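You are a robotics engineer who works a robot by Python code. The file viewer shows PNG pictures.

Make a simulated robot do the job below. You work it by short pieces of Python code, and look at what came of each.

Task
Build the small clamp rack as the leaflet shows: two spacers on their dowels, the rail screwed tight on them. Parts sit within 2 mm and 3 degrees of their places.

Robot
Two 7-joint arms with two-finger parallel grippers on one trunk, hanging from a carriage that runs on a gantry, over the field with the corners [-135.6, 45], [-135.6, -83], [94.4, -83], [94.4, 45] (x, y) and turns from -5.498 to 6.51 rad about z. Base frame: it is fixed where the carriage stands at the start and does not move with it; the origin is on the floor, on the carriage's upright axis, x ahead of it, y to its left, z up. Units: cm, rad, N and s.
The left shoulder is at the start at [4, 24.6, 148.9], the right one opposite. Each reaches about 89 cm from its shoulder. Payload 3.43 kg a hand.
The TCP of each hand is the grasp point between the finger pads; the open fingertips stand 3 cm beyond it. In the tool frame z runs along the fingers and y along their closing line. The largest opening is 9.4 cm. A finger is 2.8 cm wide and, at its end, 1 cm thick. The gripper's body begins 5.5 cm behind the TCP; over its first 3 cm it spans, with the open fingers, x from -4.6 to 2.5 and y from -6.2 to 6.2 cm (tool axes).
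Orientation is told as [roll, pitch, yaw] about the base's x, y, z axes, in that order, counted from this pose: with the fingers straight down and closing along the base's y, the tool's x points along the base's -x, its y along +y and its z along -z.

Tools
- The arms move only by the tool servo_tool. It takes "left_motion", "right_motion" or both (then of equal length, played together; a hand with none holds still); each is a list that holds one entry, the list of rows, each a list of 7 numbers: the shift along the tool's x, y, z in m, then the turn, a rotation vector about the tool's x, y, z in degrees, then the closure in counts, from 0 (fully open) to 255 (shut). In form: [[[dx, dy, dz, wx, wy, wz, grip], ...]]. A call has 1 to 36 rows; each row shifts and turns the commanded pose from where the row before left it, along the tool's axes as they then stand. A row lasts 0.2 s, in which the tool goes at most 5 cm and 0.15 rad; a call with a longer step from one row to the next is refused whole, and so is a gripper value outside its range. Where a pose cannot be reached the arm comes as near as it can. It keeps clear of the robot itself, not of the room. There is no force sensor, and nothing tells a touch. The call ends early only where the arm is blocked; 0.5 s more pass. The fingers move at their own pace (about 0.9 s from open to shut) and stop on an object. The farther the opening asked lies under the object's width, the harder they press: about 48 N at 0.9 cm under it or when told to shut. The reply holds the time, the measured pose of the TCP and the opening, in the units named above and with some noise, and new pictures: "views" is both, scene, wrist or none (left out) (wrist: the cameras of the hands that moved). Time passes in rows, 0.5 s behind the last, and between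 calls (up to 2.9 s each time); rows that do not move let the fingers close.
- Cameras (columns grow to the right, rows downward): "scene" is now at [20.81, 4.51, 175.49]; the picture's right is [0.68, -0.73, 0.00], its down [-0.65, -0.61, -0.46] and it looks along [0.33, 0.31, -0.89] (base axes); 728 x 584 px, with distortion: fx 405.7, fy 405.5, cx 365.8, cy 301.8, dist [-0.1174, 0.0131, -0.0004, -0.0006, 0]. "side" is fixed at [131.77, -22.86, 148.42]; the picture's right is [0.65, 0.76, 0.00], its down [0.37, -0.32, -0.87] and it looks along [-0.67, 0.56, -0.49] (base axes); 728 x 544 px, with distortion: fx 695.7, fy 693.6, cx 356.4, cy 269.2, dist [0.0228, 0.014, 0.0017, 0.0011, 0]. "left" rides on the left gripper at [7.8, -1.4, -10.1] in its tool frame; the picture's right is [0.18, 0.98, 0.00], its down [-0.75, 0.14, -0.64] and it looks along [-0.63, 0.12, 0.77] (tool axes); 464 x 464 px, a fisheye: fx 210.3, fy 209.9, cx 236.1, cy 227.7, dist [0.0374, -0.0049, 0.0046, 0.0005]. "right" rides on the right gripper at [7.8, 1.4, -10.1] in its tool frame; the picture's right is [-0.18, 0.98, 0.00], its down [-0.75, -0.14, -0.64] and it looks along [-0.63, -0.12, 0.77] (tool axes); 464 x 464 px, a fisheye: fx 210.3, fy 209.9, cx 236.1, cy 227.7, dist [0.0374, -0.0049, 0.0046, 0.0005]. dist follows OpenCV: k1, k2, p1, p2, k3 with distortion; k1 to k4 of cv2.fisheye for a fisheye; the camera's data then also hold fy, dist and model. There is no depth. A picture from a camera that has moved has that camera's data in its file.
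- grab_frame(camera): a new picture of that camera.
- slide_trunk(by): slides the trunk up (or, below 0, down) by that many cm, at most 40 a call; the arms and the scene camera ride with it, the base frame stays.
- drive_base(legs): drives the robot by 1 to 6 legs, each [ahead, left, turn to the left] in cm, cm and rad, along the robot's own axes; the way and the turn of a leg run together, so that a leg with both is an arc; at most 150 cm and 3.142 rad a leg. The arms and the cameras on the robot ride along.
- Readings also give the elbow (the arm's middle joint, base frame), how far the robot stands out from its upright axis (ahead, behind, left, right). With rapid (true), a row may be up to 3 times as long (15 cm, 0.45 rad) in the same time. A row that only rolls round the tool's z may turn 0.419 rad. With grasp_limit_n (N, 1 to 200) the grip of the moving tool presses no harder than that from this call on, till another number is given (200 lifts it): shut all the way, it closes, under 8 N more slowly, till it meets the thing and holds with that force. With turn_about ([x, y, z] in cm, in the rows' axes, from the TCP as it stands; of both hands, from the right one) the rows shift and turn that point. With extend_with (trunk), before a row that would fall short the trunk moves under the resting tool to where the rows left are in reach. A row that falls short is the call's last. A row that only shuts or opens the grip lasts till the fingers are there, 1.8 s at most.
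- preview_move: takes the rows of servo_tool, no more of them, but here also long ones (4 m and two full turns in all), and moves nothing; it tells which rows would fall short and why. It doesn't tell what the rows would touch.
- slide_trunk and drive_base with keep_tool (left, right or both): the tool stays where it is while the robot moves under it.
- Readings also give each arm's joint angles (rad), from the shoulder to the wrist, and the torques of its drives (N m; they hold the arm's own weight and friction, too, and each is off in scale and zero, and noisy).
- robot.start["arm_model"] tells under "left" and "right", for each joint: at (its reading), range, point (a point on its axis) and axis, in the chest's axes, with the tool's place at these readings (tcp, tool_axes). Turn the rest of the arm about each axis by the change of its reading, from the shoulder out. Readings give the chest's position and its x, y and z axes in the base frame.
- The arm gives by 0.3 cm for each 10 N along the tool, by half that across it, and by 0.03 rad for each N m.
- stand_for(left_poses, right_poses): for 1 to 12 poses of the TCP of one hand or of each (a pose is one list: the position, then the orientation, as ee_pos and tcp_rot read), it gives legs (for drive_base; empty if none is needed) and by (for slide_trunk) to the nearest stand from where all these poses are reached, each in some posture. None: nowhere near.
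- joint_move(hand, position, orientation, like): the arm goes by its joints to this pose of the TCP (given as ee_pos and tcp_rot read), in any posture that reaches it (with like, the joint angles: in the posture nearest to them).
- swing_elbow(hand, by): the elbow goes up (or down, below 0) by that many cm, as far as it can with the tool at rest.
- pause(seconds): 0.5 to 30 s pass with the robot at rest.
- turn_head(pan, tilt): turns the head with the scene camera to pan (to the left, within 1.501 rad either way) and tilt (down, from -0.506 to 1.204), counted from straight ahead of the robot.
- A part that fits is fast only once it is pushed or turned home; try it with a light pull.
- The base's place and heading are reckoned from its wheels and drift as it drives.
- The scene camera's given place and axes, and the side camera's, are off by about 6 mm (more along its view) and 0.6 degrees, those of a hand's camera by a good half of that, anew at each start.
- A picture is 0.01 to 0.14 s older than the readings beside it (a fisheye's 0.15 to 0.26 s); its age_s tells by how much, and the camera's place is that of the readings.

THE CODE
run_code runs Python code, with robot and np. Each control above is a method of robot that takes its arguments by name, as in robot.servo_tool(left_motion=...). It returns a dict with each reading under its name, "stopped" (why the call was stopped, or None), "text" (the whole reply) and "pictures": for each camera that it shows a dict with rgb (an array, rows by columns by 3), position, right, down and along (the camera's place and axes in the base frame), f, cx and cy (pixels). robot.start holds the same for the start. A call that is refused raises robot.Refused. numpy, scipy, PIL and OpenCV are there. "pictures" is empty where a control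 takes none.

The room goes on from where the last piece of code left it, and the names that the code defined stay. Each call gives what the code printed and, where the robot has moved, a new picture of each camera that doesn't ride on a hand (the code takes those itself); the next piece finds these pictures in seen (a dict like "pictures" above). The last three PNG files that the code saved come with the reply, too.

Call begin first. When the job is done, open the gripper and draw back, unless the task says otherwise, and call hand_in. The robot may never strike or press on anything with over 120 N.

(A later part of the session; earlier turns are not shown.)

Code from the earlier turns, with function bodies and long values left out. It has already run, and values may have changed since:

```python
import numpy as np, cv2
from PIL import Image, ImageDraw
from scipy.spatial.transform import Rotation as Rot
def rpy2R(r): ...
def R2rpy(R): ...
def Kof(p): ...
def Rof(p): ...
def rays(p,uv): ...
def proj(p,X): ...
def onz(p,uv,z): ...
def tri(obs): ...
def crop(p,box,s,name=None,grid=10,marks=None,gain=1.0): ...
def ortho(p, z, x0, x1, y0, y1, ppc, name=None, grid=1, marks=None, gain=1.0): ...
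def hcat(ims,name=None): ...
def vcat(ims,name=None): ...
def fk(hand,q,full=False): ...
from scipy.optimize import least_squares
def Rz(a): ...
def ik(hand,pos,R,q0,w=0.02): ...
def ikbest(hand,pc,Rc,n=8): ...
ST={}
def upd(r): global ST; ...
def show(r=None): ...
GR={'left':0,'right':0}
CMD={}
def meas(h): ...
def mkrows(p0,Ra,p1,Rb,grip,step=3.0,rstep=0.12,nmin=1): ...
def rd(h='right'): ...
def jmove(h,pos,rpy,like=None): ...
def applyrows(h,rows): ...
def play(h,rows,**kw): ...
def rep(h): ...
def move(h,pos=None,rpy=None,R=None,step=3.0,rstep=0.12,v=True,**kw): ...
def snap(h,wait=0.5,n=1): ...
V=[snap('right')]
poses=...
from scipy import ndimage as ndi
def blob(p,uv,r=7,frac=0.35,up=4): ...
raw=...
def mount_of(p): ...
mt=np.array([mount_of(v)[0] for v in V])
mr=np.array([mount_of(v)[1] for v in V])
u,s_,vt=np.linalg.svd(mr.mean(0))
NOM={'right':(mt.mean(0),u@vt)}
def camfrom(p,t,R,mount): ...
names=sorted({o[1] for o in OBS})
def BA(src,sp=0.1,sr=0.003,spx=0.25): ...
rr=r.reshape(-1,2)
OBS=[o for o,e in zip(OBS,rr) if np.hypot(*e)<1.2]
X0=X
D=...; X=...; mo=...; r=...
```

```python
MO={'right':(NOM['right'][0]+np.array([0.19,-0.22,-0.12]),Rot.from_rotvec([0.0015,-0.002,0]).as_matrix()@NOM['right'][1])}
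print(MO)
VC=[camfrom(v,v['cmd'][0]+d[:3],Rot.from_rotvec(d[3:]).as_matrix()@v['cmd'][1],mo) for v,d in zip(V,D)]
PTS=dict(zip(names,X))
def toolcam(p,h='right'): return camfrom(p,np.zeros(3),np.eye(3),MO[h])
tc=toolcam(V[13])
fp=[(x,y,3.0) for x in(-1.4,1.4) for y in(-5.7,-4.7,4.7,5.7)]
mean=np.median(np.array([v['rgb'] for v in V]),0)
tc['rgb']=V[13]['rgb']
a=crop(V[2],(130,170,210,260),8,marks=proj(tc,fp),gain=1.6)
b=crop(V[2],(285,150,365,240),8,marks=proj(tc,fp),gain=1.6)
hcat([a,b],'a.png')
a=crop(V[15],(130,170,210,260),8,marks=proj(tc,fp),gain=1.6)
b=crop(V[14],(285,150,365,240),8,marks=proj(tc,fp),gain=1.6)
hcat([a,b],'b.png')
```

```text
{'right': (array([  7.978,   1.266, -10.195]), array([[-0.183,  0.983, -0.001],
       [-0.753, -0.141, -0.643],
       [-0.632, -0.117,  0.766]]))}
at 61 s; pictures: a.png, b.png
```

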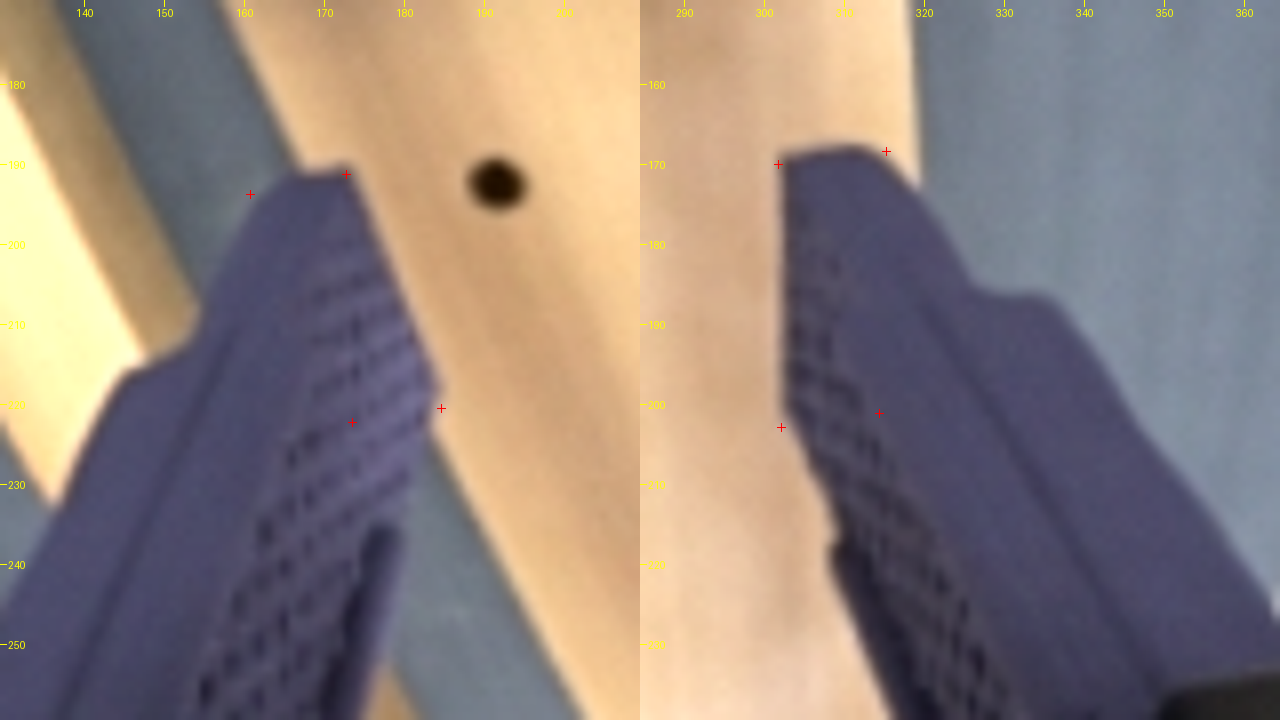

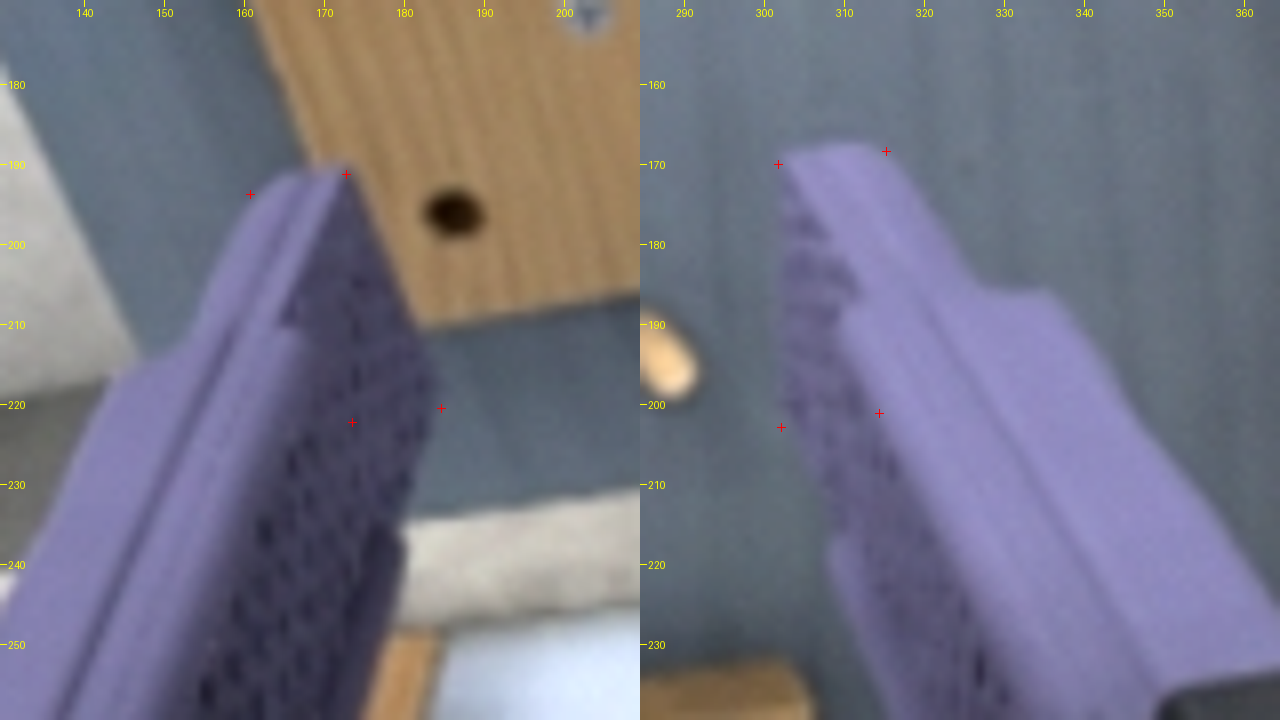

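```python
ims=[]
for i in (7,8,9,15,6,12):
    ims.append(ortho(VC[i],88.7,84,90,33.5,39.5,50,gain=1.4))
ims2=[]
for i in (7,8,9,15,6,12):
    ims2.append(ortho(VC[i],85.75,84,90,33.5,39.5,50,gain=1.4))
vcat([hcat(ims),hcat(ims2)],'a.png')
hcat([ortho(VC[13],87.39,61,71,36,50,60,gain=1.2,marks=[PTS['BR1'],PTS['BR2']]),ortho(VC[5],88.74,71,88,18,32,60,gain=1.1,marks=[PTS['SP1'],PTS['SP2']])],'b.png')
```

```text
at 61 s; pictures: a.png, b.png
```

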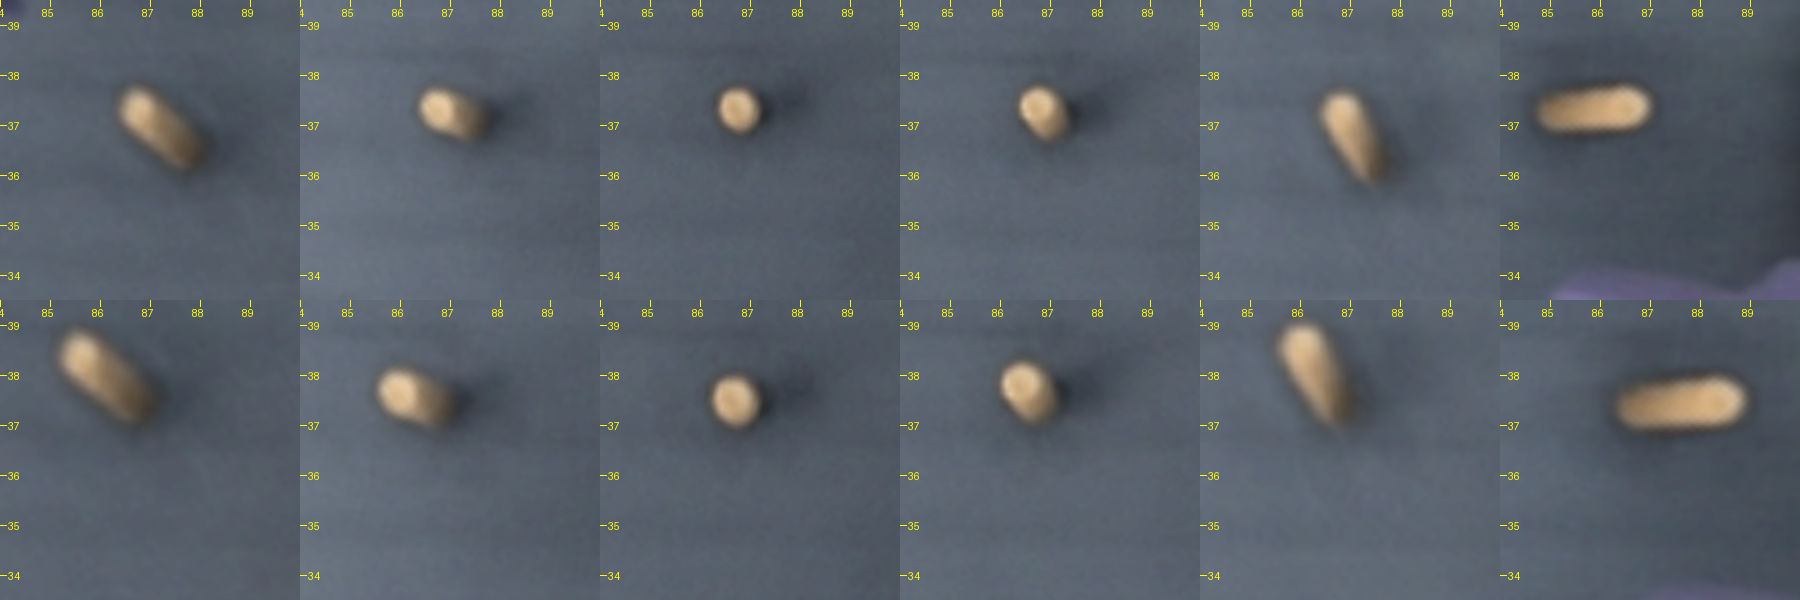

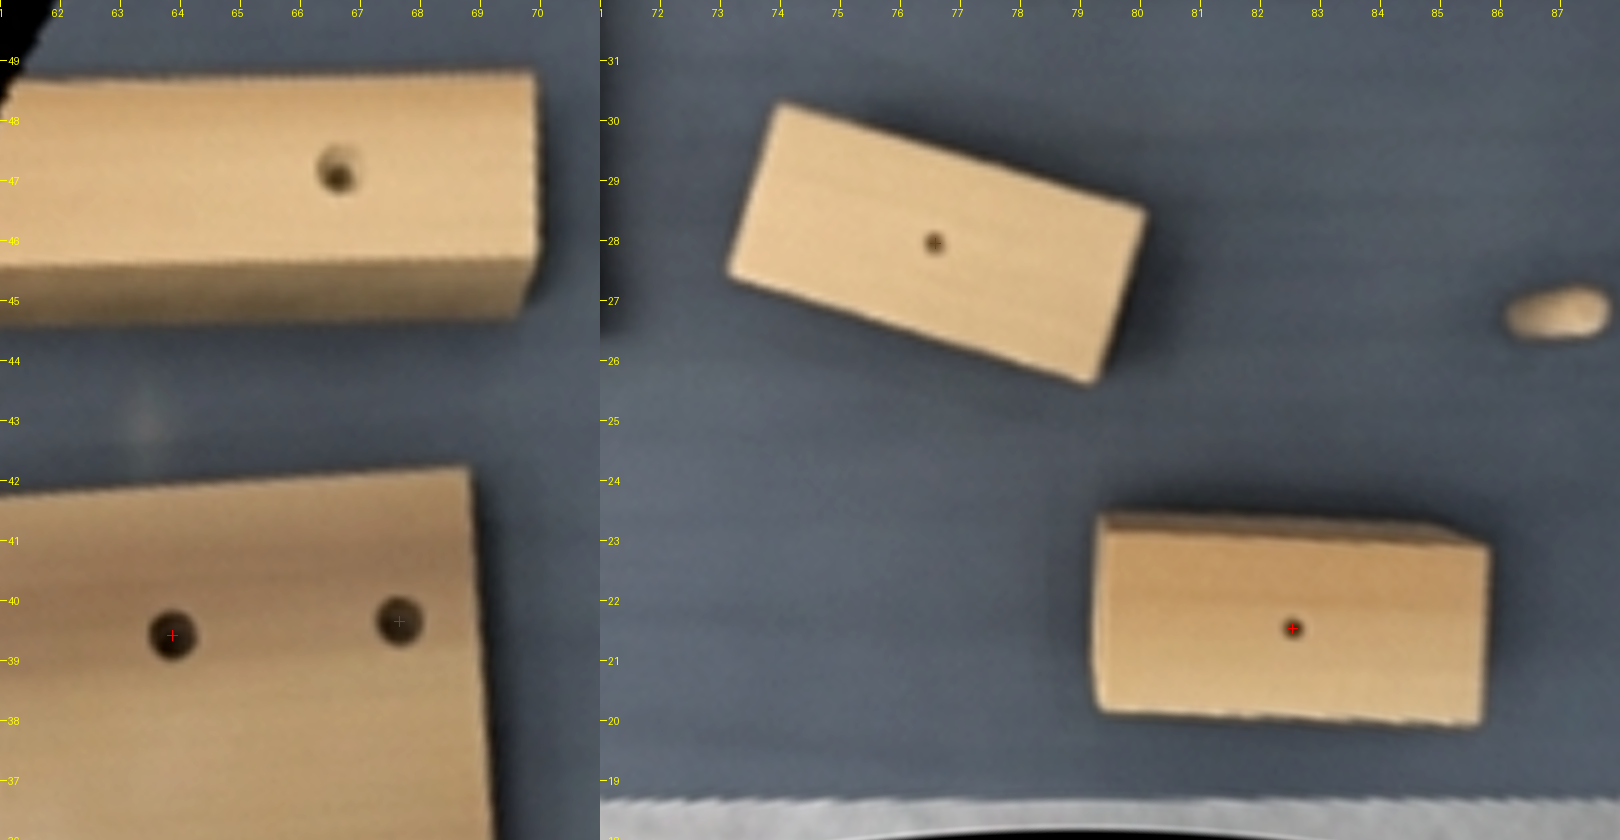

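```python
move('right',[103,36,97.5],[0,0,2*np.pi]); V.append(snap('right'))
move('right',[100,36,104],[0,0,2*np.pi])
move('right',[92,36,113],[0,0,1.75*np.pi])
move('right',[90,47,113],[0,0,1.5*np.pi]); V.append(snap('right'))
move('right',[90,44,111],[0,0,1.5*np.pi]); V.append(snap('right'))
hcat([crop(V[16],(100,0,400,260),3,grid=20),crop(V[18],(100,0,400,260),3,grid=20)],'a.png')
```

```text
r cmd [103.   36.   97.5] err [-0.04  0.06  0.19] [0.001 0.003 0.004] q [1.354, 1.175, -2.129, 1.459, -0.806, -0.002, -2.84] w 9.4 cz 148.88
r cmd [100.  36. 104.] err [ 0.1  -0.07  0.15] [0.003 0.001 0.002] q [1.491, 1.271, -2.066, 1.669, -1.0, -0.077, -2.763] w 9.4 cz 148.88
r cmd [ 92.  36. 113.] err [-0.02 -0.11 -0.  ] [ 0.006 -0.004 -0.002] q [1.581, 1.274, -1.895, 1.953, -1.274, -0.119, -1.695] w 9.4 cz 149.28
r cmd [ 90.  47. 113.] err [ 0.1  -0.1   0.02] [-0.004  0.001 -0.   ] q [1.557, 0.967, -1.845, 1.545, -1.288, 0.002, -0.991] w 9.4 cz 148.99
r cmd [ 90.  44. 111.] err [ 0.04 -0.09  0.05] [-0.001  0.001  0.001] q [1.517, 1.033, -1.85, 1.649, -1.248, -0.052, -0.962] w 9.4 cz 148.99
at 69 s; pictures: scene, side, a.png
```

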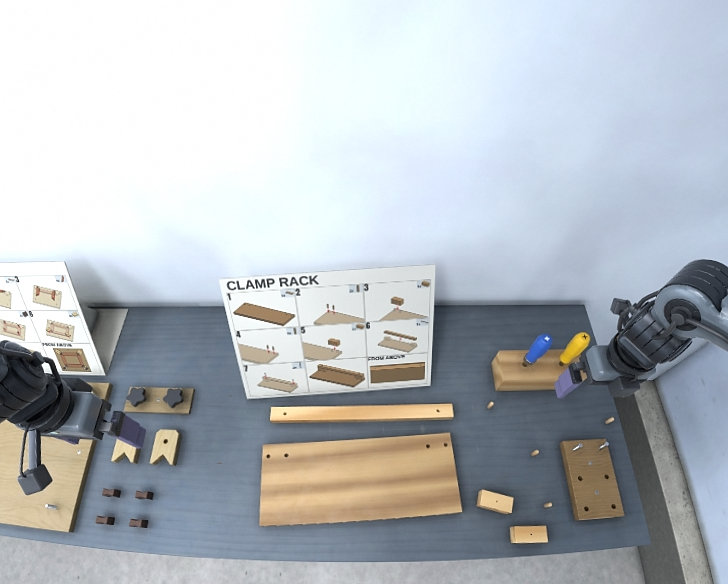

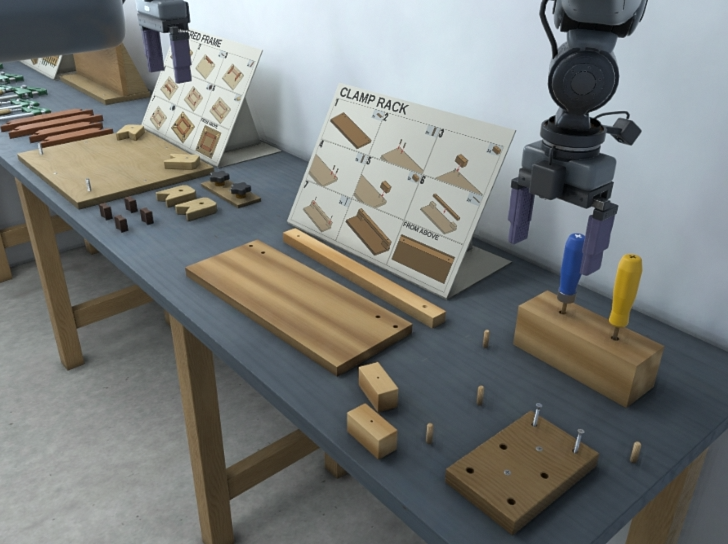

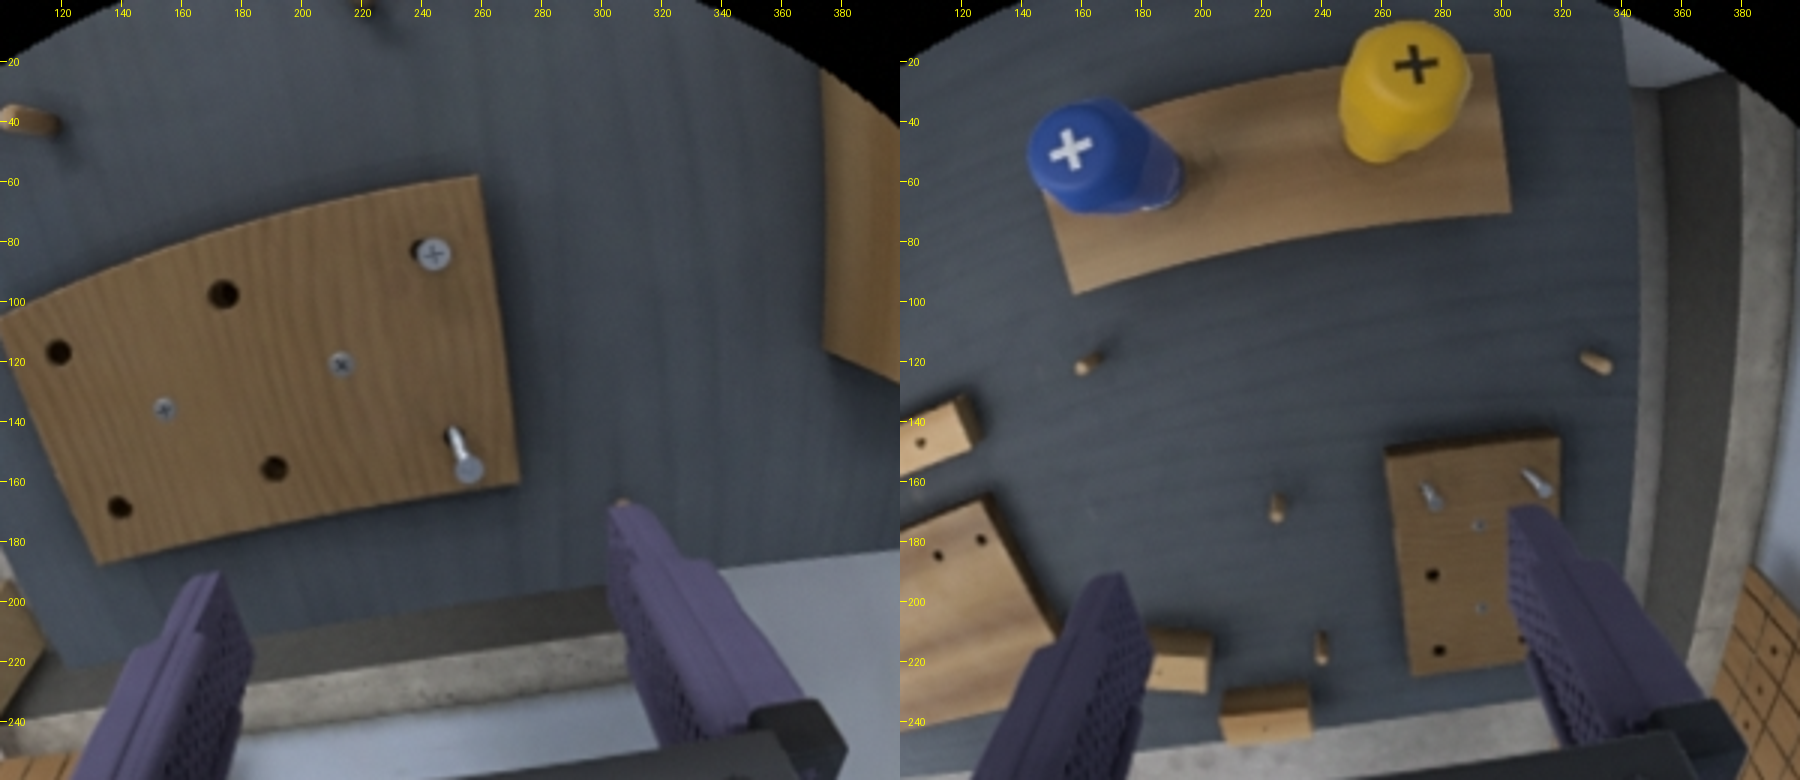

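```python
def cam(p,src='cmd'):
    t,R=p[src]; return camfrom(p,t,R,MO[p['hand']])
TH=np.linspace(0,2*np.pi,32,endpoint=False)
def rings(c0,ax,prof):
    ax=np.asarray(ax,float); ax=ax/np.linalg.norm(ax); a=np.cross(ax,[0,1,0.01]); a/=np.linalg.norm(a); b=np.cross(ax,a)
    return np.vstack([np.asarray(c0)+ax*h+r*(np.outer(np.cos(TH),a)+np.outer(np.sin(TH),b)) for h,r in prof])
def hullmask(c,P,box,sig=0.8):
    x0,y0,x1,y1=box; uv=proj(c,P); hull=cv2.convexHull(uv.astype(np.float32),returnPoints=False).ravel(); H=uv[hull]
    X,Y=np.meshgrid(np.arange(x0,x1),np.arange(y0,y1)); ctr=H.mean(0); d=np.full(X.shape,-1e9)
    for i in range(len(H)):
        e=H[(i+1)%len(H)]-H[i]; L=np.hypot(*e)
        if L<1e-6: continue
        n=np.array([e[1],-e[0]])/L
        if n@(H[i]-ctr)<0: n=-n
        d=np.maximum(d,(X-H[i,0])*n[0]+(Y-H[i,1])*n[1])
    from scipy.special import erfc
    return 0.5*erfc(d/sig/1.414)
def wood(rgb):
    a=rgb.astype(float); return np.clip(((a[...,0]-a[...,2])/(a[...,0]+a[...,2]+10)+0.08)/0.28,0,1)
DPROF=[(0,0.3),(0.12,0.4),(2.88,0.4),(3.0,0.3)]
def fitdowel(cs,xy,z0=85.75,freez=False):
    x=np.r_[xy,z0]
    for rnd in range(2):
        boxes=[]
        for c in cs:
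            uv=proj(c,rings(x,[0,0,1],DPROF)); m=9 if rnd==0 else 4
            boxes.append((max(0,int(uv[:,0].min()-m)),max(0,int(uv[:,1].min()-m)),min(464,int(uv[:,0].max()+m+1)),min(464,int(uv[:,1].max()+m+1))))
        def f(y):
            P=rings(np.r_[y[:2],y[2] if freez else z0],[0,0,1],DPROF); o=[]
            for c,b in zip(cs,boxes):
                w=wood(c['rgb'][b[1]:b[3],b[0]:b[2]])
                if rnd==0: w=ndi.gaussian_filter(w,2)
                o.append((hullmask(c,P,b,2.5 if rnd==0 else 0.9)-w).ravel())
            return np.concatenate(o)
        s=least_squares(f,x,diff_step=1e-4); x=s.x
    return x,np.sqrt(np.mean(s.fun**2))
VC+= [cam(v) for v in V[16:]]
DW={}
for n,xy,vs in (('d1',(78.5,48),(0,1,2,3,8,14)),('d2',(86.75,37.3),(0,4,6,7,8,9,12,15)),('d3',(87.3,26.8),(0,4,5,6,9,10,11,15)),('d4',(105.2,43.4),(6,7,18))):
    x,e=fitdowel([VC[i] for i in vs],xy,freez=True); DW[n]=x; print(n,x,e)
move('right',[82,36,110],[0,0,1.25*np.pi]); move('right',[80,34,106],[0,0,np.pi])
```

```text
d1 [78.508 48.165 85.635] 0.06821128091040995
d2 [86.73  37.378 85.696] 0.06957324455449718
d3 [87.545 26.845 85.67 ] 0.0653114432170012
d4 [105.697  43.688  85.716] 0.08573721672140307
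r cmd [ 82.  36. 110.] err [-0.06 -0.05 -0.01] [-0.003  0.004 -0.005] q [1.436, 1.047, -1.805, 2.007, -1.278, -0.204, 0.154] w 9.4 cz 148.58
r cmd [ 80.  34. 106.] err [-0.08  0.06 -0.12] [-0.002  0.001 -0.004] q [1.3, 1.007, -1.785, 2.002, -1.218, -0.311, 0.955] w 9.4 cz 148.77
at 72 s; pictures: scene, side
```

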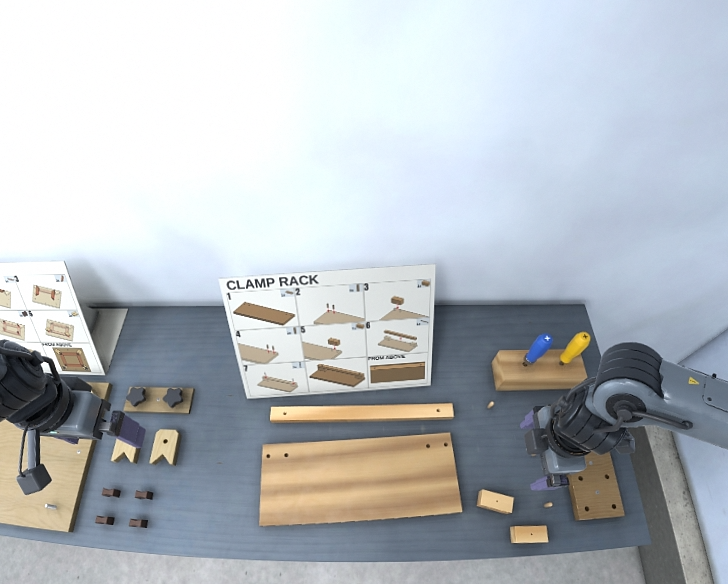

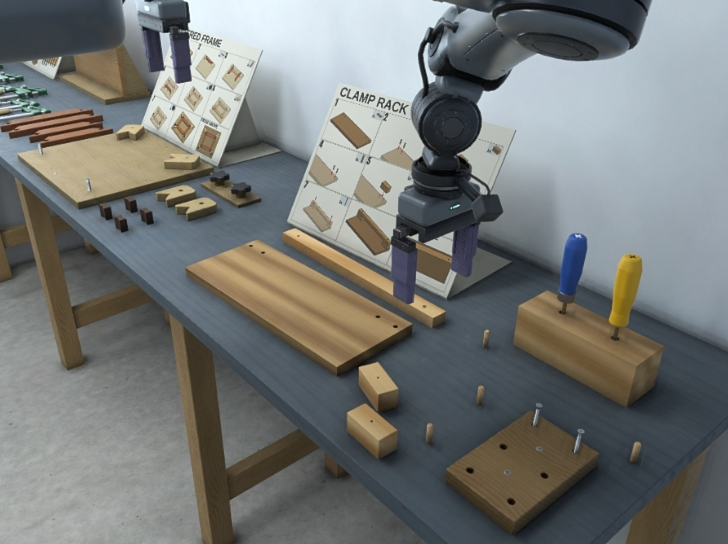

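```python
def basepose():
    c=np.array(ST['chest position']); a=np.array(ST['chest axes']); return c,np.arctan2(a[0][1],a[0][0])
def drive_to(x,y,h):
    x0,y0,h0=ST['robot x, y, heading']
    d=Rz(-h0)[:2,:2]@np.array([x-x0,y-y0]); legs=[]
    if np.hypot(*d)>0.3: legs.append([float(d[0]),float(d[1]),0.0])
    if abs(h-h0)>0.01: legs.append([0.0,0.0,float(h-h0)])
    r=upd(robot.drive_base(legs=legs)); print('drive',r['stopped'],r['robot x, y, heading'],r['chest position'])
    upd(robot.pause(seconds=0.5))
    for hh in('left','right'): CMD[hh]=meas(hh)
    return r
drive_to(31,-8,1.92); show()
jmove('right',[45,34,103],[0,0,np.pi]); rep('right')
```

```text
drive None [31.37, -7.26, 1.914] [31.37, -7.54, 148.78]
stopped None
clock 75.7
left_ee_pos [-17.65, 13.83, 119.62]
left_tcp_rot [0.0, 0.0, 1.917]
left_grip_width 9.41
left_joint angles [-0.672, 2.059, 0.347, 2.168, -1.047, 0.106, 2.44]
right_ee_pos [45.74, 37.1, 105.97]
right_tcp_rot [0.002, 0.0, -2.796]
right_grip_width 9.4
right_joint angles [1.3, 1.009, -1.785, 2.0, -1.218, -0.309, 0.951]
right_joint torques [10.59, 2.37, 7.61, 2.84, -0.21, 0.35, 0.31]
robot x, y, heading [31.37, -7.26, 1.914]
chest position [31.37, -7.54, 148.78]
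r cmd [ 45.  34. 103.] err [-0.09  0.04 -0.04] [ 0.002 -0.    -0.002] q [1.175, 0.984, -1.749, 2.016, -1.189, -0.412, 1.319] w 9.4 cz 148.74
at 77 s; pictures: scene, side
```

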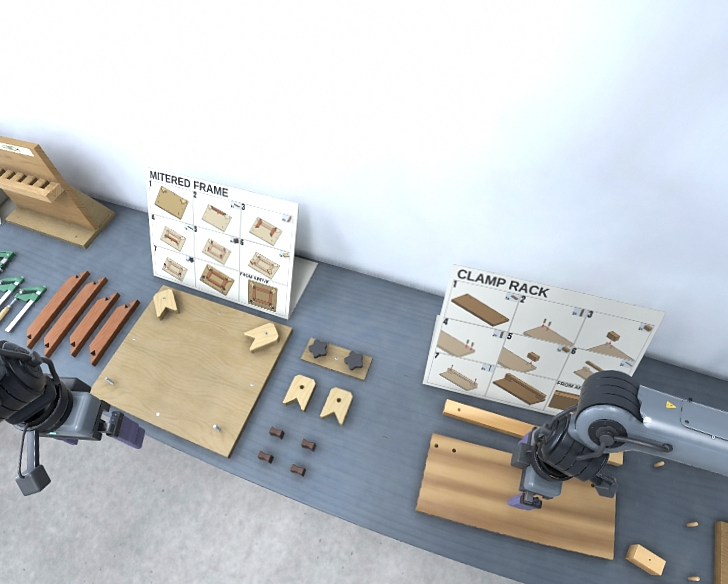

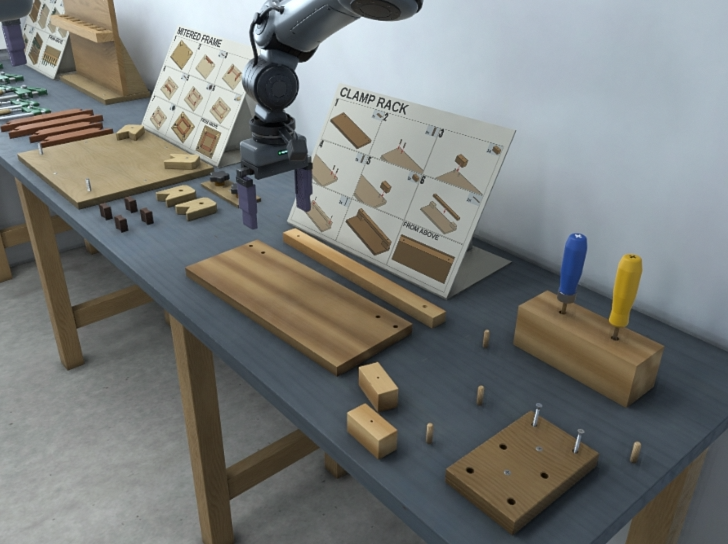

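```python
upd(robot.turn_head(pan=-0.75,tilt=1.1))
VB=[]
for p_,o in [([33,37,97],[0,0,np.pi]),([30.3,37.3,93.5],[0,0,np.pi+0.06]),([25,36,96],[0,0,np.pi]),([32,35,96],[0,0,np.pi-0.9]),([32,33,97],[0,0,np.pi+1.0])]:
    move('right',p_,o); VB.append(snap('right'))
hcat([ortho(cam(v),87.39,27,38,34,50,33) for v in VB],'a.png')
```

```text
r cmd [33. 37. 97.] err [ 0.32 -0.09 -0.06] [-0.002 -0.     0.002] q [1.105, 0.585, -1.73, 1.607, -1.155, -0.398, 1.314] w 9.4 cz 148.74
r cmd [30.3 37.3 93.5] err [-0.02 -0.14 -0.23] [-0.003  0.001  0.002] q [1.077, 0.464, -1.777, 1.44, -1.079, -0.377, 1.21] w 9.4 cz 148.74
r cmd [25. 36. 96.] err [ 0.11 -0.02 -0.06] [-0.004 -0.     0.002] q [1.094, 0.349, -1.717, 1.412, -1.183, -0.387, 1.361] w 9.4 cz 148.74
r cmd [32. 35. 96.] err [ 0.23 -0.01 -0.12] [0.    0.003 0.001] q [0.955, 0.565, -1.559, 1.599, -1.23, -0.52, 2.182] w 9.4 cz 148.79
r cmd [32. 33. 97.] err [-0.03 -0.01 -0.05] [0.    0.002 0.003] q [1.19, 0.529, -1.902, 1.71, -1.084, -0.394, 0.48] w 9.4 cz 148.81
at 90 s; pictures: scene, side, a.png
```

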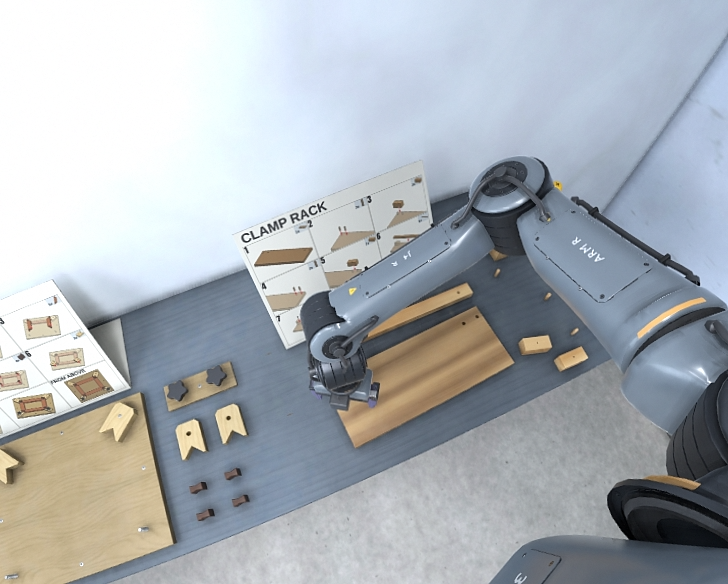

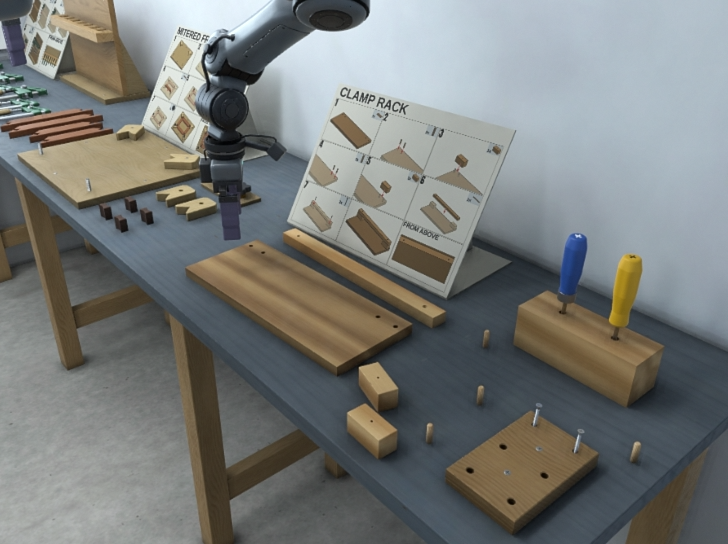

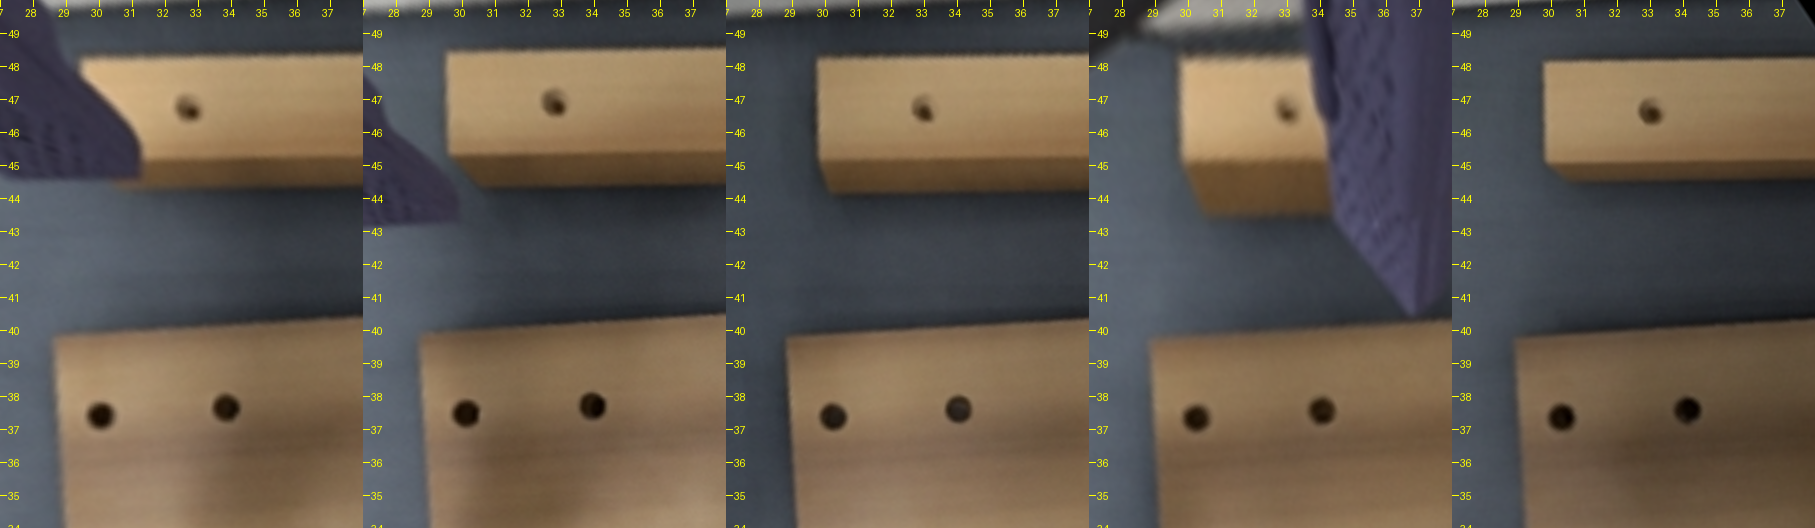

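```python
def orthoarr(c,z,cx,cy,half,ppc):
    n=int(2*half*ppc)+1; g=(np.arange(n)-(n-1)/2)/ppc
    X,Y=np.meshgrid(cx+g,cy+g)
    uv=proj(c,np.c_[X.ravel(),Y.ravel(),np.full(X.size,z)]).reshape(n,n,2).astype(np.float32)
    return cv2.remap(c['rgb'].astype(np.float32),uv[...,0],uv[...,1],cv2.INTER_CUBIC),X,Y
def hole(c,xy,z,r=0.4,search=0.6,frac=0.4):
    x,y=xy[:2]
    a,X,Y=orthoarr(c,z,x,y,search+r,25); g=a[...,:2].mean(2)
    sm=ndi.gaussian_filter(g,r*25*0.6); sm[np.hypot(X-x,Y-y)>search]=1e9
    k=sm.argmin(); x,y=X.ravel()[k],Y.ravel()[k]
    for it in range(2):
        a,X,Y=orthoarr(c,z,x,y,r+0.45,50); g=a[...,:2].mean(2); rr=np.hypot(X-x,Y-y)
        bg=np.median(g[(rr>r+0.2)&(rr<r+0.4)]); mn=np.percentile(g[rr<r*0.8],30)
        m=(g<bg-frac*(bg-mn))&(rr<r+0.3); lab,_=ndi.label(m); k=lab.ravel()[np.where(rr<r*0.8,g,1e9).argmin()]
        m=ndi.binary_fill_holes(lab==k); x,y=X[m].mean(),Y[m].mean()
    return np.array([x,y,2*np.sqrt(m.sum()/np.pi)/50])
def camrep(p):
    # pose from the picture's own reported camera place
    M=Rof(p); R=M.T@NOM[p['hand']][1]; t=np.array(p['position'])-R@NOM[p['hand']][0]
    return t,R
for v in VB:
    v['rep']=camrep(v)
    print(*[np.r_[hole(cam(v,s),(30.2,37.4),87.39),hole(cam(v,s),(34,37.6),87.39)[:2]] for s in('cmd','meas','rep')])
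```

```text
[30.046 37.399  0.812 33.861 37.639] [30.37  37.291  0.811 34.18  37.535] [30.332 37.288  0.81  34.136 37.534]
[30.124 37.472  0.822 33.949 37.698] [30.205 37.269  0.81  33.977 37.494] [30.353 37.365  0.813 34.14  37.593]
[30.234 37.367  0.817 34.04  37.596] [30.308 37.305  0.815 34.093 37.541] [30.28  37.197  0.819 34.09  37.439]
[30.245 37.318  0.801 34.048 37.546] [30.423 37.234  0.796 34.202 37.477] [30.33  37.435  0.802 34.137 37.673]
[30.323 37.346  0.817 34.132 37.572] [30.304 37.336  0.816 34.104 37.565] [30.426 37.269  0.811 34.207 37.5  ]
at 90 s; pictures: none, as the robot has not moved
```

```python
BL1=np.array([30.27,37.33,87.39]); BL2=np.array([34.07,37.56,87.39])
def locate(v,pts,r=0.4):
    # true tool translation offset from cmd, from holes (orientation kept)
    c=cam(v); uv=[proj(c,np.r_[hole(c,P,P[2],r)[:2],P[2]])[0] for P in pts]
    t,R=v['cmd']
    def f(d):
        cc=camfrom(v,t+d[:3],Rot.from_rotvec(d[3:]).as_matrix()@R,MO[v['hand']])
        return np.r_[(proj(cc,pts)-np.array(uv)).ravel()/0.1,d[:3]/[0.2,0.2,0.12],d[3:]/0.002]
    return least_squares(f,np.zeros(6)).x
move('right',[30.3,37.3,96],[0,0,np.pi+0.06],v=False); move('right',[30.3,37.3,93],v=False)
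def tst(d):
    move('right',CMD['right'][0]+d,v=False); v=snap('right'); e=locate(v,[BL1,BL2])
    print(np.array(d),'vis err',e[:3],'meas err',v['meas'][0]-v['cmd'][0],'cz',v['chest'][2])
tst([0,0,0])
for d in [(0.05,0,0)]*3+[(-0.05,0,0)]*4+[(0,0.05,0)]*3+[(0,-0.05,0)]*4+[(0,0,-0.3)]*3+[(0,0,0.9)]: tst(d)
```

```text
[0 0 0] vis err [0.073 0.11  0.135] meas err [0.08 0.23 0.13] cz 148.82
[0.05 0.   0.  ] vis err [-0.018  0.003  0.149] meas err [-0.17  0.01  0.12] cz 148.82
[0.05 0.   0.  ] vis err [-0.074  0.012  0.134] meas err [-0.22  0.01  0.12] cz 148.82
[0.05 0.   0.  ] vis err [0.031 0.071 0.166] meas err [-0.02  0.19  0.03] cz 148.82
[-0.05  0.    0.  ] vis err [ 0.028 -0.028  0.147] meas err [-0.13  0.03  0.04] cz 148.82
[-0.05  0.    0.  ] vis err [-0.021  0.016  0.152] meas err [-0.08  0.    0.09] cz 148.82
[-0.05  0.    0.  ] vis err [-0.017 -0.079  0.121] meas err [ 0.   -0.07  0.15] cz 148.82
[-0.05  0.    0.  ] vis err [0.076 0.019 0.15 ] meas err [0.06 0.01 0.03] cz 148.82
[0.   0.05 0.  ] vis err [-0.023  0.013  0.153] meas err [-0.12 -0.02  0.05] cz 148.82
[0.   0.05 0.  ] vis err [-0.021 -0.034  0.123] meas err [-0.11 -0.07  0.05] cz 148.82
[0.   0.05 0.  ] vis err [-0.004 -0.021  0.066] meas err [-0.01  0.   -0.01] cz 148.82
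[ 0.   -0.05  0.  ] vis err [-0.004  0.047  0.075] meas err [ 0.    0.05 -0.01] cz 148.82
[ 0.   -0.05  0.  ] vis err [-0.049 -0.003  0.066] meas err [ 0.02  0.08 -0.13] cz 148.82
[ 0.   -0.05  0.  ] vis err [-0.046  0.049  0.08 ] meas err [ 0.01  0.14 -0.13] cz 148.82
[ 0.   -0.05  0.  ] vis err [ 0.023 -0.029  0.093] meas err [ 0.   -0.06 -0.06] cz 148.82
[ 0.   0.  -0.3] vis err [0.019 0.03  0.04 ] meas err [ 0.06  0.02 -0.11] cz 148.82
[ 0.   0.  -0.3] vis err [0.034 0.019 0.057] meas err [-0.03  0.04  0.01] cz 148.82
[ 0.   0.  -0.3] vis err [ 0.136 -0.015  0.034] meas err [ 0.11  0.08 -0.  ] cz 148.82
[0.  0.  0.9] vis err [0.121 0.046 0.081] meas err [ 0.15  0.02 -0.05] cz 148.82
at 111 s; pictures: scene, side
```

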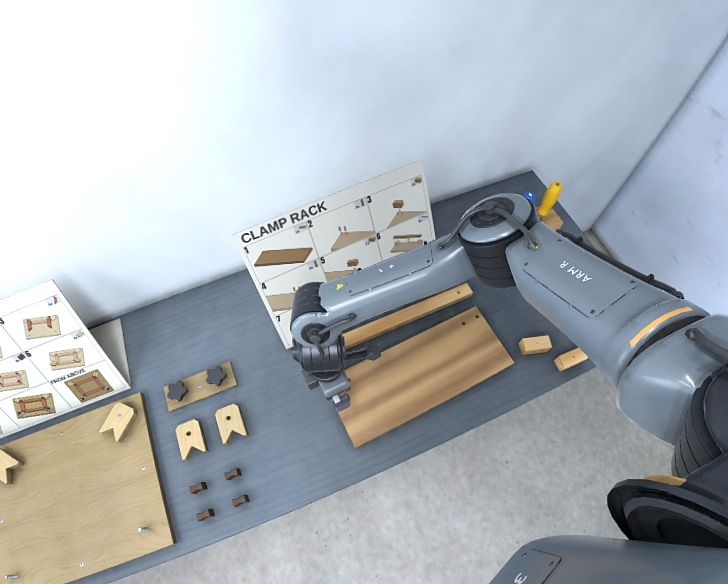

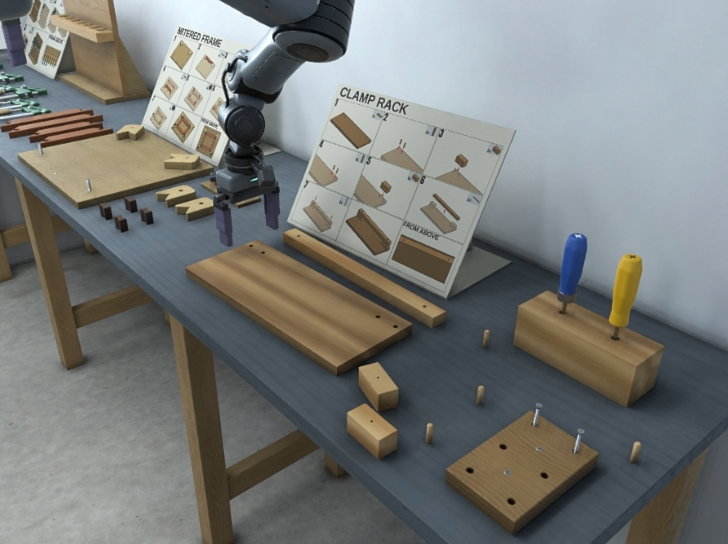

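```python
def grip(h,width=None,counts=None,n=1,**kw):
    c=int(round(255*(1-width/9.4))) if counts is None else counts
    GR[h]=int(np.clip(c,0,255)); r=play(h,[[0,0,0,0,0,0,GR[h]]]*n,**kw); print(h,'grip',GR[h],'->',ST[h+'_grip_width']); return r
move('right',[32,36,99],v=False)
move('right',[83,37.4,99],[0,0,np.pi]); v0=snap('right')
grip('right',3.0)
move('right',[86.7,37.4,94.5]); v1=snap('right')
print(fitdowel([cam(v0)],DW['d2'][:2],85.7),fitdowel([cam(v1)],DW['d2'][:2],85.7),fitdowel([cam(v0),cam(v1)],DW['d2'][:2],85.7,True))
x,_=fitdowel([cam(v1)],DW['d2'][:2],85.7)
crop(v1,(160,80,320,260),5,'a.png',marks=proj(cam(v1),[x,x+[0,0,3]]),gain=1.3)
```

```text
r cmd [83.  37.4 99. ] err [-0.02 -0.1   0.15] [-0.001  0.005 -0.003] q [0.894, 1.576, -1.728, 1.513, -0.738, 0.051, 0.304] w 9.4 cz 149.04
right grip 174 -> 2.98
r cmd [86.7 37.4 94.5] err [-0.06 -0.01  0.04] [-0.003  0.005 -0.003] q [0.803, 1.461, -1.782, 1.286, -0.602, 0.166, 0.265] w 2.98 cz 149.05
(array([86.79 , 37.515, 85.7  ]), np.float64(0.07713747602769194)) (array([86.851, 37.421, 85.7  ]), np.float64(0.0924615683643287)) (array([86.706, 37.476, 85.36 ]), np.float64(0.096215954607594))
at 119 s; pictures: scene, side, a.png
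```

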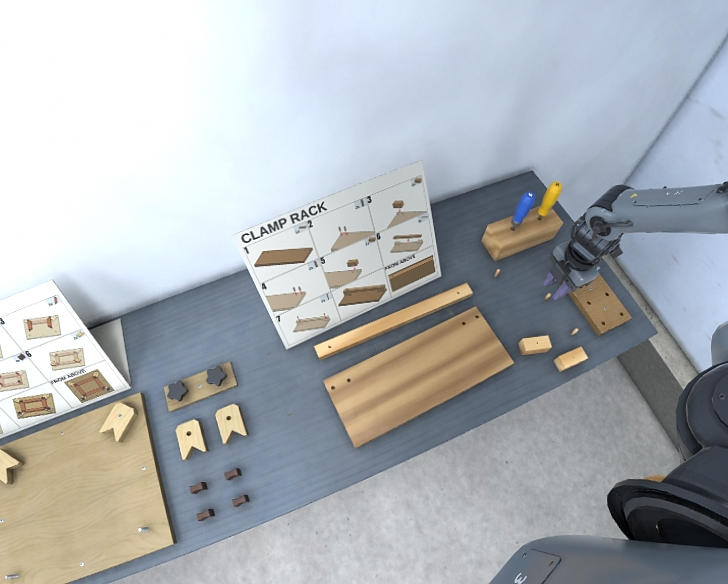

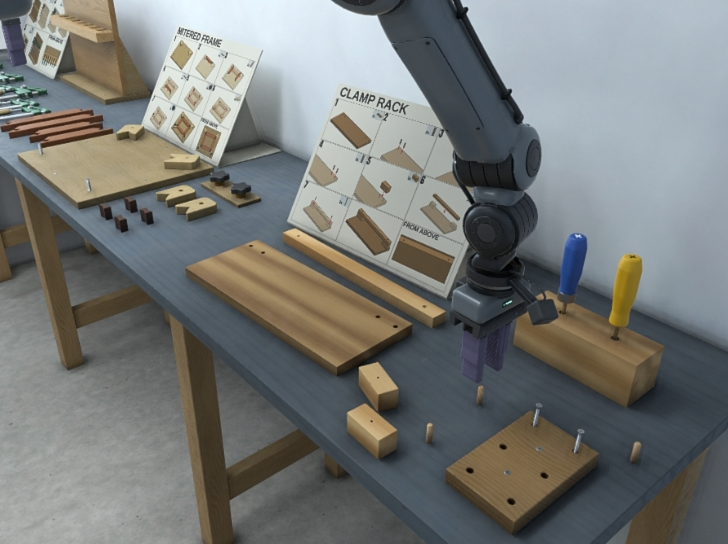

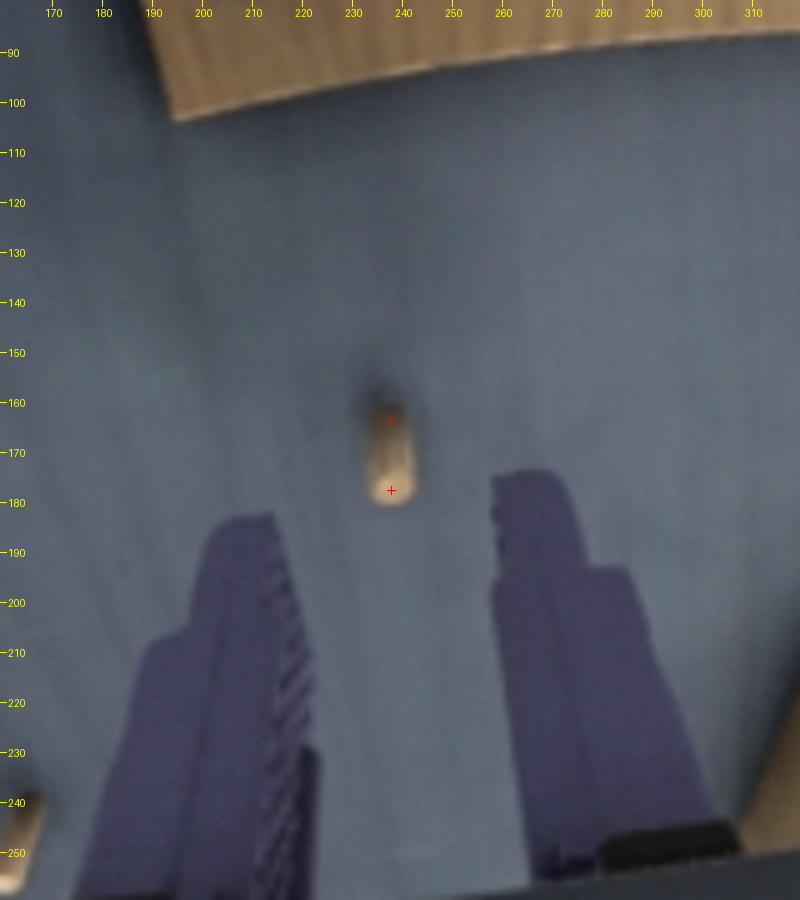

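```python
move('right',[86.84,37.43,90.5],step=1.5); v2=snap('right')
x,e=fitdowel([cam(v2)],x[:2],85.7); print(x,e, 'in tool',v2['cmd'][1].T@(x-v2['cmd'][0]))
print(fitdowel([cam(v2)],x[:2],85.7,True))
a=crop(v2,(190,140,290,240),8,marks=proj(cam(v2),[x,x+[0,0,3]]),gain=1.3)
s=snap('side',0); b=crop(s,(440,330,520,430),8,gain=1.3)
hcat([a,b],'a.png')
```

```text
r cmd [86.84 37.43 90.5 ] err [ 0.03 -0.1   0.08] [-0.001  0.003 -0.003] q [0.726, 1.353, -1.801, 1.152, -0.513, 0.209, 0.29] w 2.98 cz 149.05
[86.868 37.404 85.7  ] 0.14211933989079079 in tool [0.028 0.026 4.8  ]
(array([85.993, 37.541, 84.263]), np.float64(0.0760929640612724))
at 120 s; pictures: scene, side, a.png
```

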